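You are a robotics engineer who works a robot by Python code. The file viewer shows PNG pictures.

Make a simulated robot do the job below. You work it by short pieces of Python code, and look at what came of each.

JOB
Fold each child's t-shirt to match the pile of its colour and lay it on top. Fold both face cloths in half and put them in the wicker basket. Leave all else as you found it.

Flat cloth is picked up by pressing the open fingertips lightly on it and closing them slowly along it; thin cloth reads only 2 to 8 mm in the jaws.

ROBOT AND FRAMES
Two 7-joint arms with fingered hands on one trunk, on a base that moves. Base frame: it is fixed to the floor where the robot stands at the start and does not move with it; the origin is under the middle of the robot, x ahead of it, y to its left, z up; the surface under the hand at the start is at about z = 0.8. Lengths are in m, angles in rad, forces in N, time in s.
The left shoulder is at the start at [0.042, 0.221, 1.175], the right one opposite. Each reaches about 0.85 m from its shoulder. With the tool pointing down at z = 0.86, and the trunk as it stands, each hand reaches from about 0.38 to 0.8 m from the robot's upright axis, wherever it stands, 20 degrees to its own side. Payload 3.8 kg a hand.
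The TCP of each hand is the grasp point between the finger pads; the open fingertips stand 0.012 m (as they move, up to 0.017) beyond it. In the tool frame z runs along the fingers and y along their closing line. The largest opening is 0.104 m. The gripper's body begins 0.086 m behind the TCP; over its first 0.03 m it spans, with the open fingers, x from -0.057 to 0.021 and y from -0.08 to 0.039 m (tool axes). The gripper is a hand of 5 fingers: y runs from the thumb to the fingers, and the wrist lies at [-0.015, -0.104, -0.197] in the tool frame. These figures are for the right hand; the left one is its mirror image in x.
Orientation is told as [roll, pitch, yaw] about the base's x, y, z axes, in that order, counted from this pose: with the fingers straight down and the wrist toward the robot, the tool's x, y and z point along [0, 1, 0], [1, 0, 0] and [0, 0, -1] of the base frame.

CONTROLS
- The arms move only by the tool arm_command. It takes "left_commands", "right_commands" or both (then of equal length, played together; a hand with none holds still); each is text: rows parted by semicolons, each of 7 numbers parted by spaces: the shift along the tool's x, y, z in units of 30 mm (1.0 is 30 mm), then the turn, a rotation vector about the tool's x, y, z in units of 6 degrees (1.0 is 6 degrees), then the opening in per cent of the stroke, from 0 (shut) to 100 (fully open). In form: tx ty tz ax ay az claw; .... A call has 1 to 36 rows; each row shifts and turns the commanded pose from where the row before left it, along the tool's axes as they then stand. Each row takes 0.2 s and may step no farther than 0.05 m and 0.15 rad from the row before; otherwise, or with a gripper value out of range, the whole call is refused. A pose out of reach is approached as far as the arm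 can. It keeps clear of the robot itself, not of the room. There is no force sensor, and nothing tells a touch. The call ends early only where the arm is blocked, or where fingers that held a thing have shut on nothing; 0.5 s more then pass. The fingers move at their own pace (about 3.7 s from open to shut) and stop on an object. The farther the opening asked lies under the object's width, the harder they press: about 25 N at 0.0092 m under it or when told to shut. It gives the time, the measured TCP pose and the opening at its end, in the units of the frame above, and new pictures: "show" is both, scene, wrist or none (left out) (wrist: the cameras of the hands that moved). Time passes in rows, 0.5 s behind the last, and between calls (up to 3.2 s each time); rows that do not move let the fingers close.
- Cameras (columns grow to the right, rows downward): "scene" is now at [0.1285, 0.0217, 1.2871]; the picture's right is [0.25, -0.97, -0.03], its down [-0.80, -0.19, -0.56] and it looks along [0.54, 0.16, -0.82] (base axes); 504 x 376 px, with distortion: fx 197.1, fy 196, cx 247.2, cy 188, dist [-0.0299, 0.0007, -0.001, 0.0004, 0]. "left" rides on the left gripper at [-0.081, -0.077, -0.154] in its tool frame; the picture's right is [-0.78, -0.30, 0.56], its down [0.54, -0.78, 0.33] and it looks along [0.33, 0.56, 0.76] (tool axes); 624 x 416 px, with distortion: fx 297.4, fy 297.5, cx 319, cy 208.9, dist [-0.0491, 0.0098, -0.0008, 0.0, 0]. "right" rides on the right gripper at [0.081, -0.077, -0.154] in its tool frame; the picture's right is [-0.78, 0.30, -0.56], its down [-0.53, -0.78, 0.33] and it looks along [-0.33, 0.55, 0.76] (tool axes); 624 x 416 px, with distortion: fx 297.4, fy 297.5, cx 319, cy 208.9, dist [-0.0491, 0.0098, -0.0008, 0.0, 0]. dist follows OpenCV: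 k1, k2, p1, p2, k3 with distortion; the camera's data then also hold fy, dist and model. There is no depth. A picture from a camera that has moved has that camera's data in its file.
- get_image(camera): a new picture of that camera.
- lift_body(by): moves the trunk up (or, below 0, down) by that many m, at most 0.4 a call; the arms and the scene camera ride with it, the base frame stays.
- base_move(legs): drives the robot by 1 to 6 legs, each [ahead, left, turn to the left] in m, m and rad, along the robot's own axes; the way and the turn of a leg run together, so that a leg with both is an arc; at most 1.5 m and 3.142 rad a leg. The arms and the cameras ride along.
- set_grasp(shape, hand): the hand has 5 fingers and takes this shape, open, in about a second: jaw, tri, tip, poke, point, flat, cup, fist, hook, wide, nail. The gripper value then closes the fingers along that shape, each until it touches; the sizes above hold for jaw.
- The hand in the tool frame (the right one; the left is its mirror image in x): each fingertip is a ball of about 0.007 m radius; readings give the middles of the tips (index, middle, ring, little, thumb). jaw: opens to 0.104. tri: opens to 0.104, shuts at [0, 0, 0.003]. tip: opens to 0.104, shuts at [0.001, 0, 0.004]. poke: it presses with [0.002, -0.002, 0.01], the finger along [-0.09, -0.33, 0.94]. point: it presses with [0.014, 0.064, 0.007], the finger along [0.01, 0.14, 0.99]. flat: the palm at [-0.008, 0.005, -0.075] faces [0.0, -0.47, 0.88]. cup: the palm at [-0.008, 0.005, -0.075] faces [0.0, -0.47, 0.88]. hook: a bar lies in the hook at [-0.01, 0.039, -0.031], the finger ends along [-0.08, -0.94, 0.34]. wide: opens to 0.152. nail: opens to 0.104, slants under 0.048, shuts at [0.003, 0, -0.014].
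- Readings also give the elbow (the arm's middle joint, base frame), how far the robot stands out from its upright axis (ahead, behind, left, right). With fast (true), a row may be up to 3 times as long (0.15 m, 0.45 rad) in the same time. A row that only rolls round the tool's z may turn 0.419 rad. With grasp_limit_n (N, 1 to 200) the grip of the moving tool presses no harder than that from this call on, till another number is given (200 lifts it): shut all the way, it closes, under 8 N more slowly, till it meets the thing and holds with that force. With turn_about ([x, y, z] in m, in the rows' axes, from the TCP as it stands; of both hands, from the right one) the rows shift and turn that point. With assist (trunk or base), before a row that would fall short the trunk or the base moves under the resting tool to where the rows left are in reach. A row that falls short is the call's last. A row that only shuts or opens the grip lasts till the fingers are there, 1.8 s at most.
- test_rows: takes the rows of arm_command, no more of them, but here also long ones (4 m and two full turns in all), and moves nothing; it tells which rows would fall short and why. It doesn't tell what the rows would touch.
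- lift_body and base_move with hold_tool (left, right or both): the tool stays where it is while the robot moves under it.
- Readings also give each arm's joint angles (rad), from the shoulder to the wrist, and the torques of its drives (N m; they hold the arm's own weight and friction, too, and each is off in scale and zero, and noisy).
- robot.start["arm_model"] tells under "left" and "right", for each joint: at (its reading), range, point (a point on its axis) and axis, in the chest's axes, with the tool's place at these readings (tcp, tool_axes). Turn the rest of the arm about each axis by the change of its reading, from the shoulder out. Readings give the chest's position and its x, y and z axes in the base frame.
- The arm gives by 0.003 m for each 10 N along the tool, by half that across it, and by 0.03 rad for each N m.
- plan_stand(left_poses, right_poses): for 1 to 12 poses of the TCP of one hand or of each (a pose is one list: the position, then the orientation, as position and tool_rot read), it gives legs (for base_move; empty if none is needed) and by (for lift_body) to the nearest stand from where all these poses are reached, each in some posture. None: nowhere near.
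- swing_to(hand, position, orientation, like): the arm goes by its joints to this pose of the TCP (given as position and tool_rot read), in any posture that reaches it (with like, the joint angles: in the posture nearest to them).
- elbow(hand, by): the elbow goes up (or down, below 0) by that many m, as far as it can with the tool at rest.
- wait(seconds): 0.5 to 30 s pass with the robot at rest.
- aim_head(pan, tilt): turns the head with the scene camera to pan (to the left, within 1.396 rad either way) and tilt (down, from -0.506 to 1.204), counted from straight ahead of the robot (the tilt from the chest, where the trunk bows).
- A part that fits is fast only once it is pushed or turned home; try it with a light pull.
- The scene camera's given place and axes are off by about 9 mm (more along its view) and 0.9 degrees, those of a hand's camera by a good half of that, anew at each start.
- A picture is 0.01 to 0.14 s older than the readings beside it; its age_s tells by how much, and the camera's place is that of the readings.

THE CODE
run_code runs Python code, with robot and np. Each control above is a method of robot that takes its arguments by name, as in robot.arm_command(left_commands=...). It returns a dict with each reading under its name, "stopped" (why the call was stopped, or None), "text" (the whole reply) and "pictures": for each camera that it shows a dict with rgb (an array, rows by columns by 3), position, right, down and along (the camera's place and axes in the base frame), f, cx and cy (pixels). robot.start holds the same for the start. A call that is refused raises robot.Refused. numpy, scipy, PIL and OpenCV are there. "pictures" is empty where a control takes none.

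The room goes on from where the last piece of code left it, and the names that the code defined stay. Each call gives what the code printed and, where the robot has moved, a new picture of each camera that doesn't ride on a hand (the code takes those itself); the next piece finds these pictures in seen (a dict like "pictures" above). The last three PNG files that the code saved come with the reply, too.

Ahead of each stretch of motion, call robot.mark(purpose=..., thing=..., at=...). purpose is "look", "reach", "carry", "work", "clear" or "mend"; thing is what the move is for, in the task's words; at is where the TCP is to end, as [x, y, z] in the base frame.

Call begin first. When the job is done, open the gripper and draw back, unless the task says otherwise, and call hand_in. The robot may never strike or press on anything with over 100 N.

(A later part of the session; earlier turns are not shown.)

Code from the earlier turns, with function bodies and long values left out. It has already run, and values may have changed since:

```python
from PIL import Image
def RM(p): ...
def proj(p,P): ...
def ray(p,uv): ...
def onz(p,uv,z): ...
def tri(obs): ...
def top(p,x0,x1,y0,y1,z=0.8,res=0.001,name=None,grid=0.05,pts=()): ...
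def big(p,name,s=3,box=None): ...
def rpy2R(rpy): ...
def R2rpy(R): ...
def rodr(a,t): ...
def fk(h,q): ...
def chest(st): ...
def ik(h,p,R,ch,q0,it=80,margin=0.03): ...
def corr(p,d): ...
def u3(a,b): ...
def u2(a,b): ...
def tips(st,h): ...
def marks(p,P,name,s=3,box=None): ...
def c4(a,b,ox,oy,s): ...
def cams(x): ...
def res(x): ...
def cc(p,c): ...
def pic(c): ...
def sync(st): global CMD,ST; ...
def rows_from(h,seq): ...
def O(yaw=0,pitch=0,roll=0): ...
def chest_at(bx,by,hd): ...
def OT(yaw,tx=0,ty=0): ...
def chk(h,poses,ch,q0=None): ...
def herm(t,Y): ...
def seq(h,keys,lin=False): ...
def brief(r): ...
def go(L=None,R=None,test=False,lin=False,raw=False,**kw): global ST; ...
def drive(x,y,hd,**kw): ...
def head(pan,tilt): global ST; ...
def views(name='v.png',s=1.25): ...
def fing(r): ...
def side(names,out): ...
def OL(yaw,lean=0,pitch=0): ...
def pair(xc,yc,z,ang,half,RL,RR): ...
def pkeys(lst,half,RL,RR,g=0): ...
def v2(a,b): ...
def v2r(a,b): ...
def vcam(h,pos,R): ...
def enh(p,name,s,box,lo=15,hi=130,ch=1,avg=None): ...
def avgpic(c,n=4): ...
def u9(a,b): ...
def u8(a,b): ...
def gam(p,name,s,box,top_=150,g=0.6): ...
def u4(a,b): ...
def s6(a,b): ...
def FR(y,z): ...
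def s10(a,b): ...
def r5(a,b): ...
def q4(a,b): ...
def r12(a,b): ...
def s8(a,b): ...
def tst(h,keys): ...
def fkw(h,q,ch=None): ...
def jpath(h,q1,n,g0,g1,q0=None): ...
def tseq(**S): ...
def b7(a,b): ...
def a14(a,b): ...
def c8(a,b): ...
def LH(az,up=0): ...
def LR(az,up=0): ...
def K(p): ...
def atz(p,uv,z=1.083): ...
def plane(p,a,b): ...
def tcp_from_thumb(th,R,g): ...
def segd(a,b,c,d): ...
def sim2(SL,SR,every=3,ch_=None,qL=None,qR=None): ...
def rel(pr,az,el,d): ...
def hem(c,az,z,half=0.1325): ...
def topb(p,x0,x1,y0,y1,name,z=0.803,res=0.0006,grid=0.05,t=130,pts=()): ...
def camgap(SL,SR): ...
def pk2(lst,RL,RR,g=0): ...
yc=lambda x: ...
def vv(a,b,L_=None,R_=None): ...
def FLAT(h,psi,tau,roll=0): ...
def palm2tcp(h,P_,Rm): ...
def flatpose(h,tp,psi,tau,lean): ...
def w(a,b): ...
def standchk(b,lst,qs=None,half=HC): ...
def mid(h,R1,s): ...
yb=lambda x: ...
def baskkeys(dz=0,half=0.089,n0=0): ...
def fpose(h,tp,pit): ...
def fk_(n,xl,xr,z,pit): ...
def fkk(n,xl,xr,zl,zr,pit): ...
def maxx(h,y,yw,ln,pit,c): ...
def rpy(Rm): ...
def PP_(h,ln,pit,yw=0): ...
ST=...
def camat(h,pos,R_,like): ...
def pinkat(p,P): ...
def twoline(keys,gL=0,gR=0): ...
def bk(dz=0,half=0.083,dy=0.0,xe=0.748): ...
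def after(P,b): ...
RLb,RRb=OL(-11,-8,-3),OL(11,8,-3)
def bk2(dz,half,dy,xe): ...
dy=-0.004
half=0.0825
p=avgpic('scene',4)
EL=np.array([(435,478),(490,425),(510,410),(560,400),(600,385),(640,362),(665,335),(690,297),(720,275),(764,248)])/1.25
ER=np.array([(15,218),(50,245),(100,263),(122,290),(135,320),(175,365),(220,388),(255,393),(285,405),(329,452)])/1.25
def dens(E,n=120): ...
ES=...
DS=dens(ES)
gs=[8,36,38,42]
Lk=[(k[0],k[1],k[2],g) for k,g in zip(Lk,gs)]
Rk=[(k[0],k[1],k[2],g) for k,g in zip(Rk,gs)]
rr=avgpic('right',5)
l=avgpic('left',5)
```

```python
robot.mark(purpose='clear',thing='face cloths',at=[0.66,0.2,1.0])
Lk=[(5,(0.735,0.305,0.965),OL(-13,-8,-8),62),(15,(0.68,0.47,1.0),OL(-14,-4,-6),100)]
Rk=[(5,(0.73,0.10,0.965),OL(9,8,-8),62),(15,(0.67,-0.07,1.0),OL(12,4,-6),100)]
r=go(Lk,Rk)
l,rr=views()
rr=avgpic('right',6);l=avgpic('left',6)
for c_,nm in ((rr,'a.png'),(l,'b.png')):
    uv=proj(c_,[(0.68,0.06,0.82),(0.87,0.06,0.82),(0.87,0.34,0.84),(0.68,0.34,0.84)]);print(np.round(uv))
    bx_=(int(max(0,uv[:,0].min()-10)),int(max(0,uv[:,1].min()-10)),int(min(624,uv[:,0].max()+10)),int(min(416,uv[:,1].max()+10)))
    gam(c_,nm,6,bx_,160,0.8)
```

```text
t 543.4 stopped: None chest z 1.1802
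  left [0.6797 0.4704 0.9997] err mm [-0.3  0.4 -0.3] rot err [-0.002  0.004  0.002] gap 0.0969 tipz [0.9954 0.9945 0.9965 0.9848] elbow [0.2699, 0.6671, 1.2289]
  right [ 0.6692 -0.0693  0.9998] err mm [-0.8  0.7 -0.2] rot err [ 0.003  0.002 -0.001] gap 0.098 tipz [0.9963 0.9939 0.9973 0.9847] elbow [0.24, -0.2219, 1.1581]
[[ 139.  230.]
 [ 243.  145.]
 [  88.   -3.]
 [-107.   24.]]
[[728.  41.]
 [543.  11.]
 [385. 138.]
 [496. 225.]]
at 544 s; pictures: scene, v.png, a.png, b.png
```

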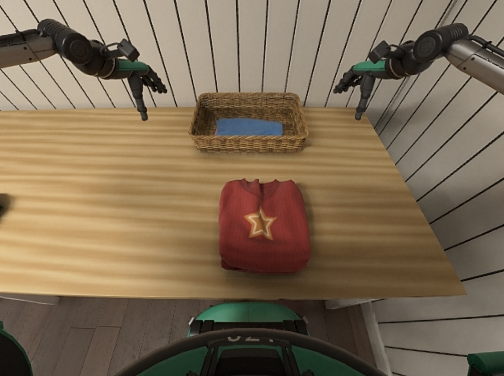

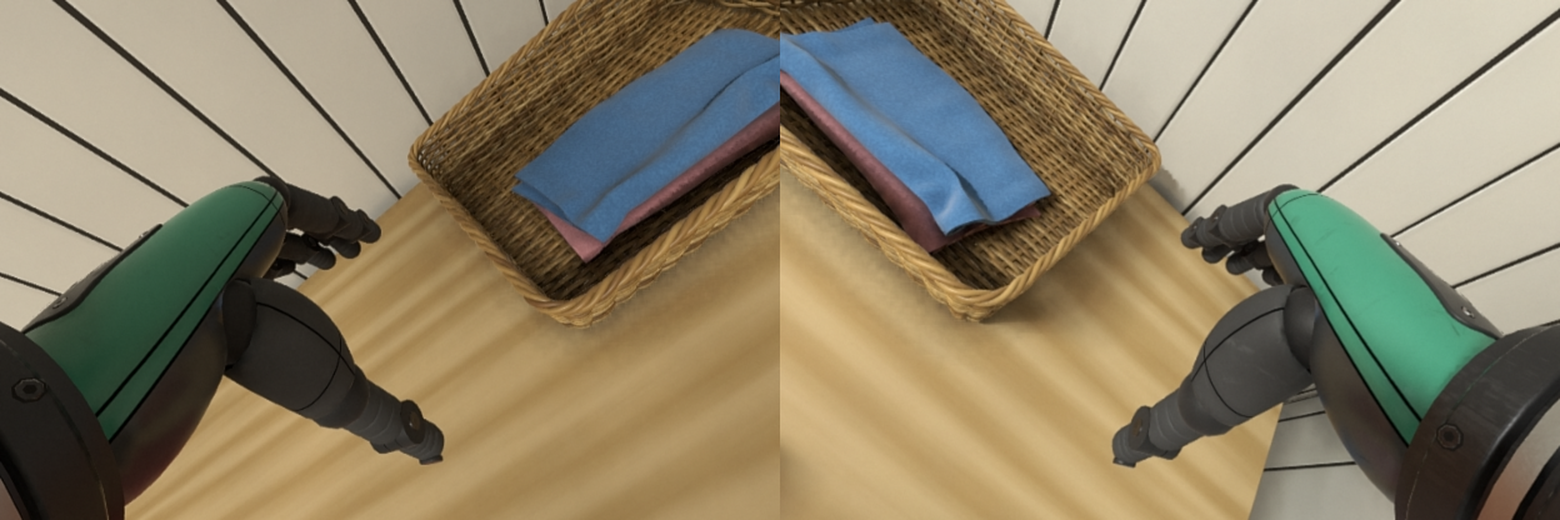

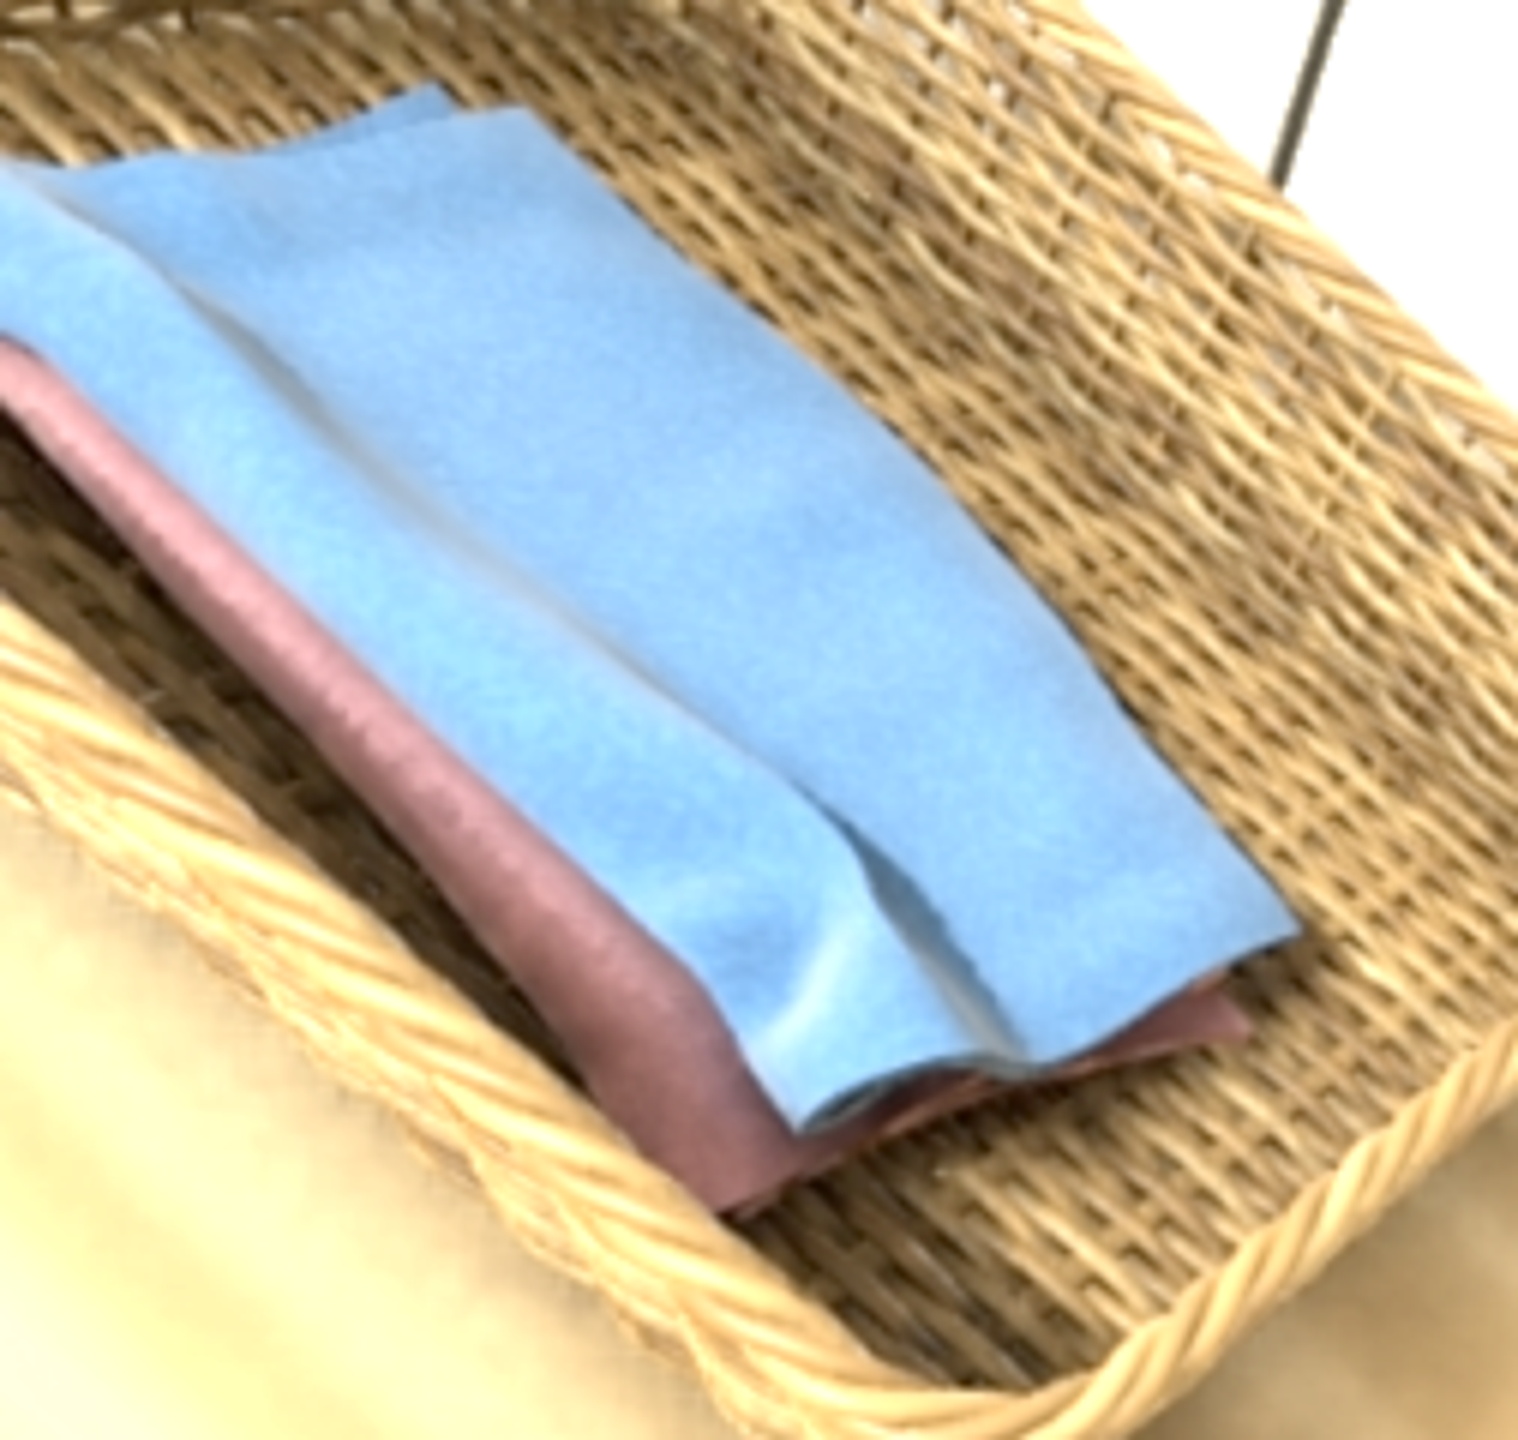

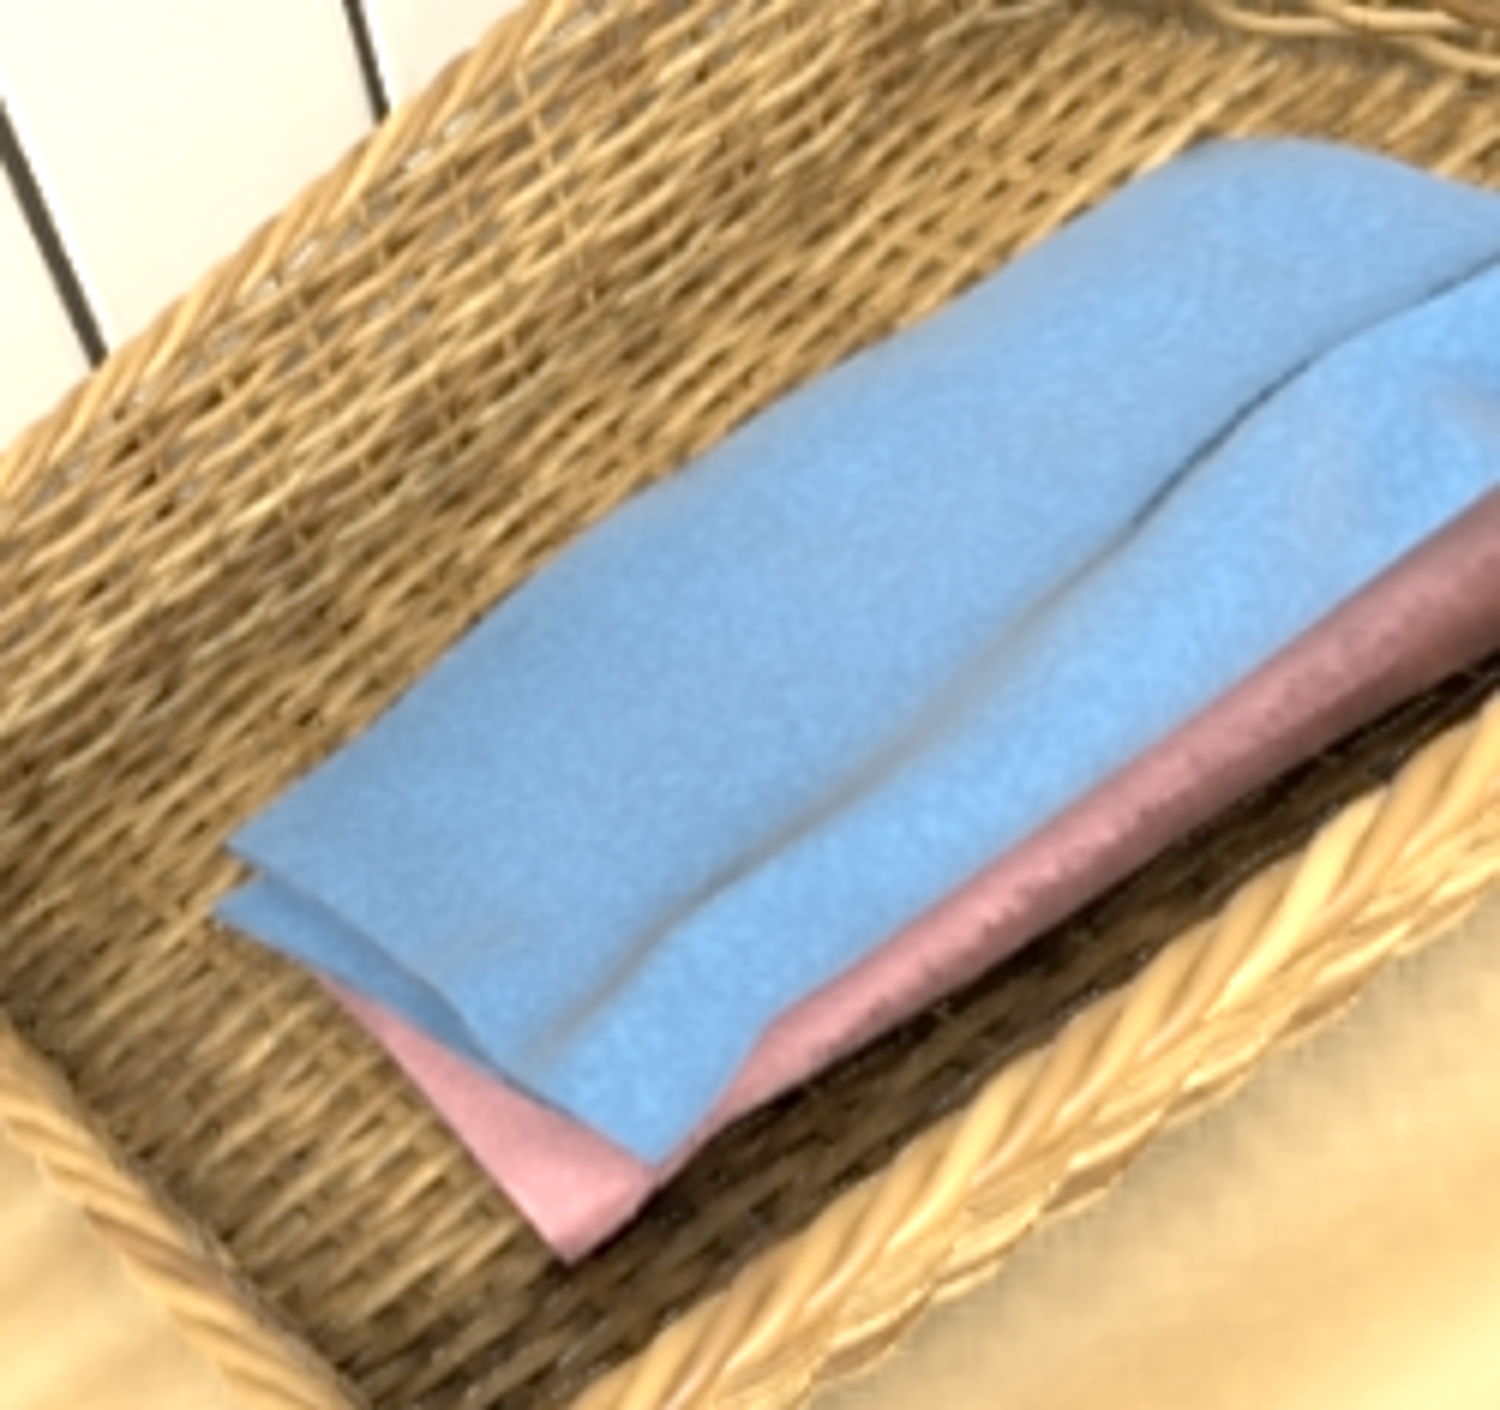

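```python
p=avgpic('scene',6)
p0=cc(robot.start['pictures']['scene'],'scene')
topb(p0,0.15,1.0,-0.35,1.25,'a.png',z=0.86,res=0.0014,t=200,grid=0.1)
topb(p,0.15,1.0,-0.35,1.25,'b.png',z=0.86,res=0.0014,t=200,grid=0.1)
A_,B_=Image.open('a.png'),Image.open('b.png');C_=Image.new('RGB',(A_.size[0],A_.size[1]*2));C_.paste(A_,(0,0));C_.paste(B_,(0,A_.size[1]));C_.save('c.png')
gam(p,'d.png',5,(170,80,350,290),180,0.8)
Image.open('c.png').save('e.png')
print(ST['left_finger_gap'],ST['right_finger_gap'])
```

```text
0.0969 0.098
at 544 s; pictures: c.png, d.png, e.png
```

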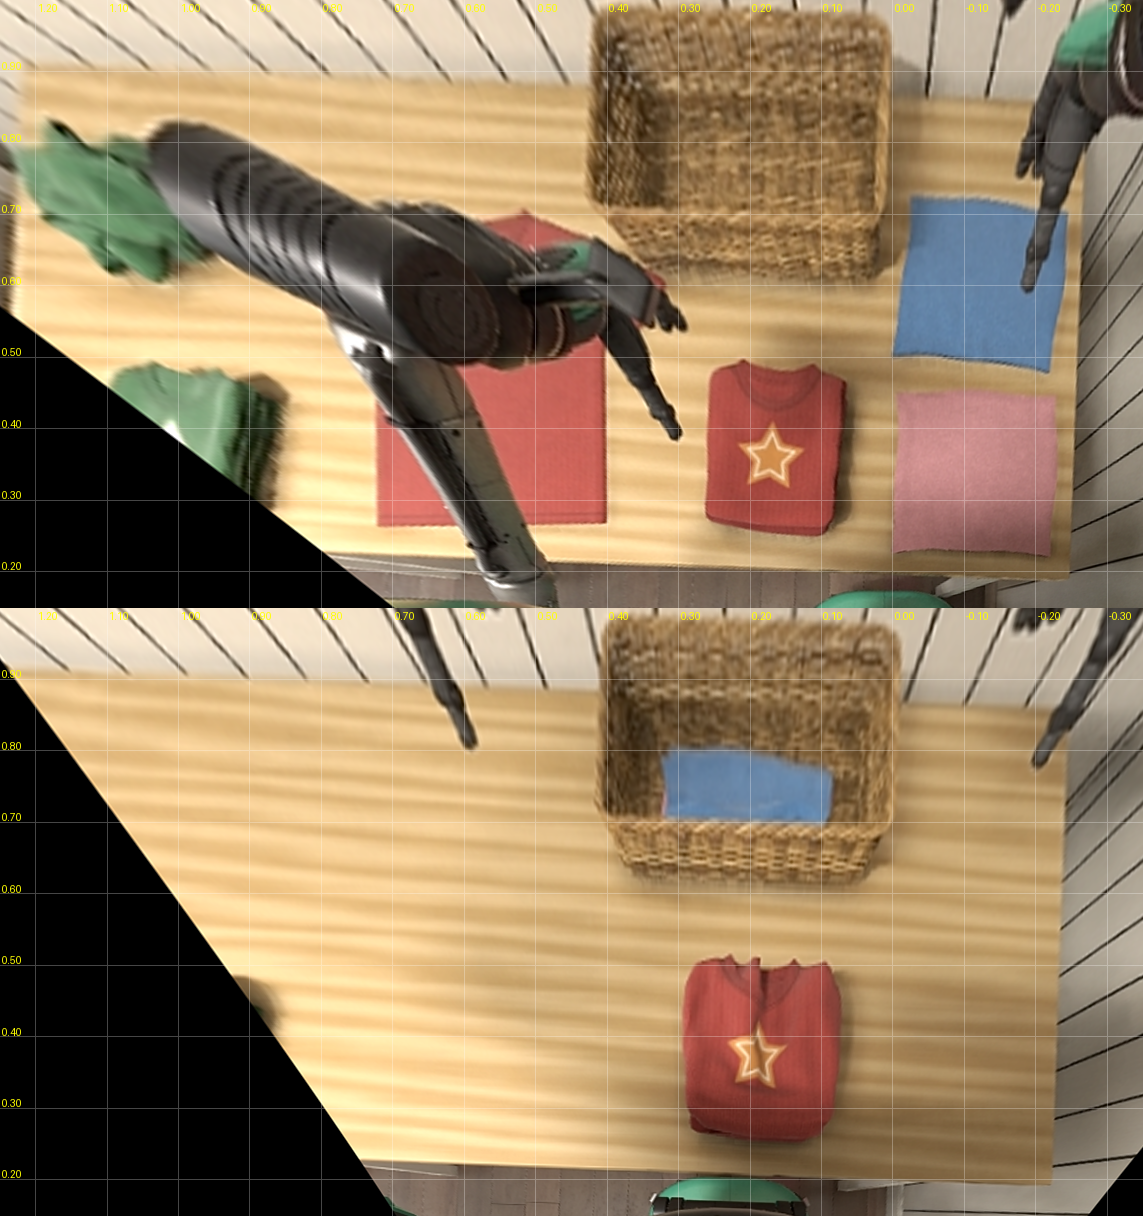

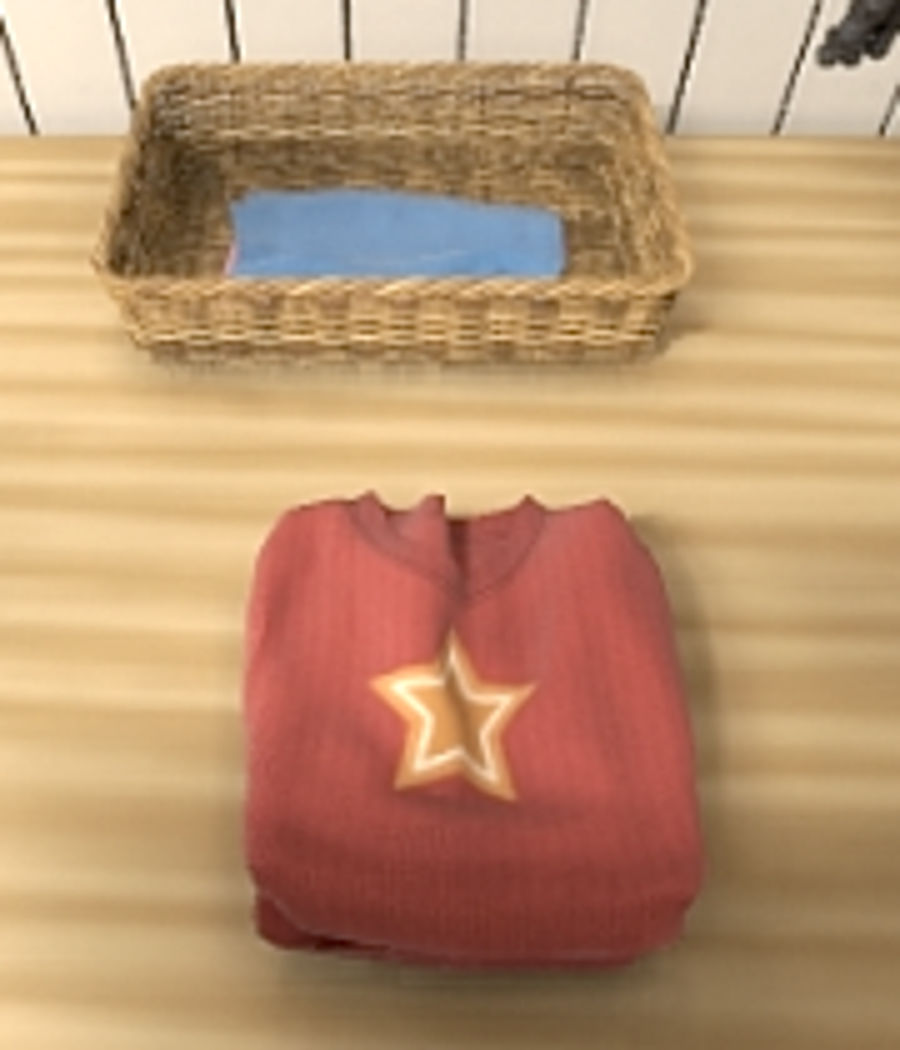

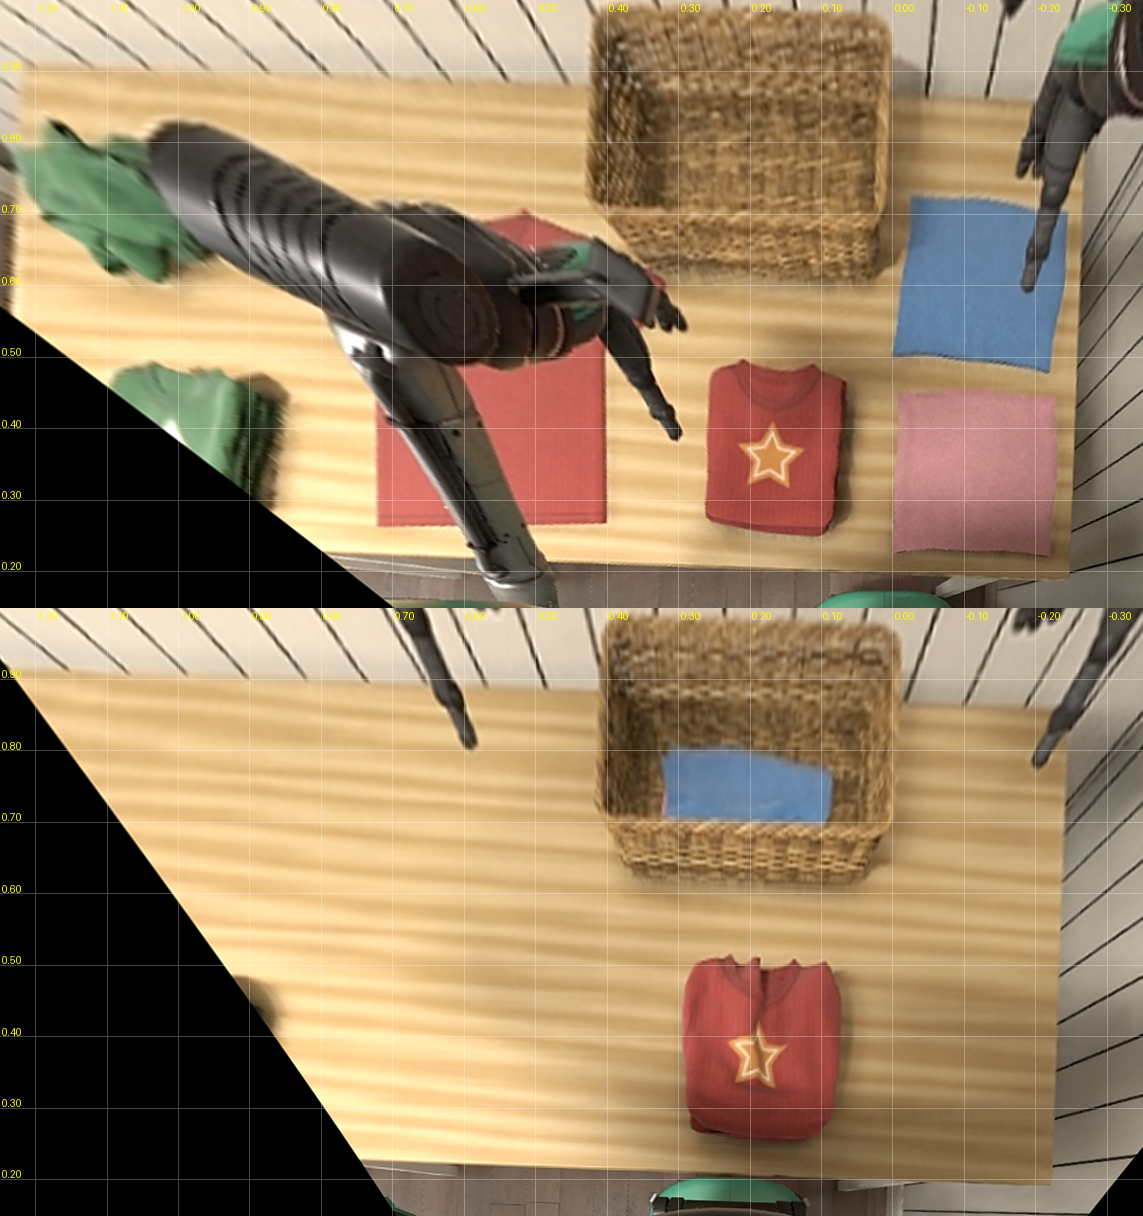

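Request:
hand_in()

```text
Handed in.
```

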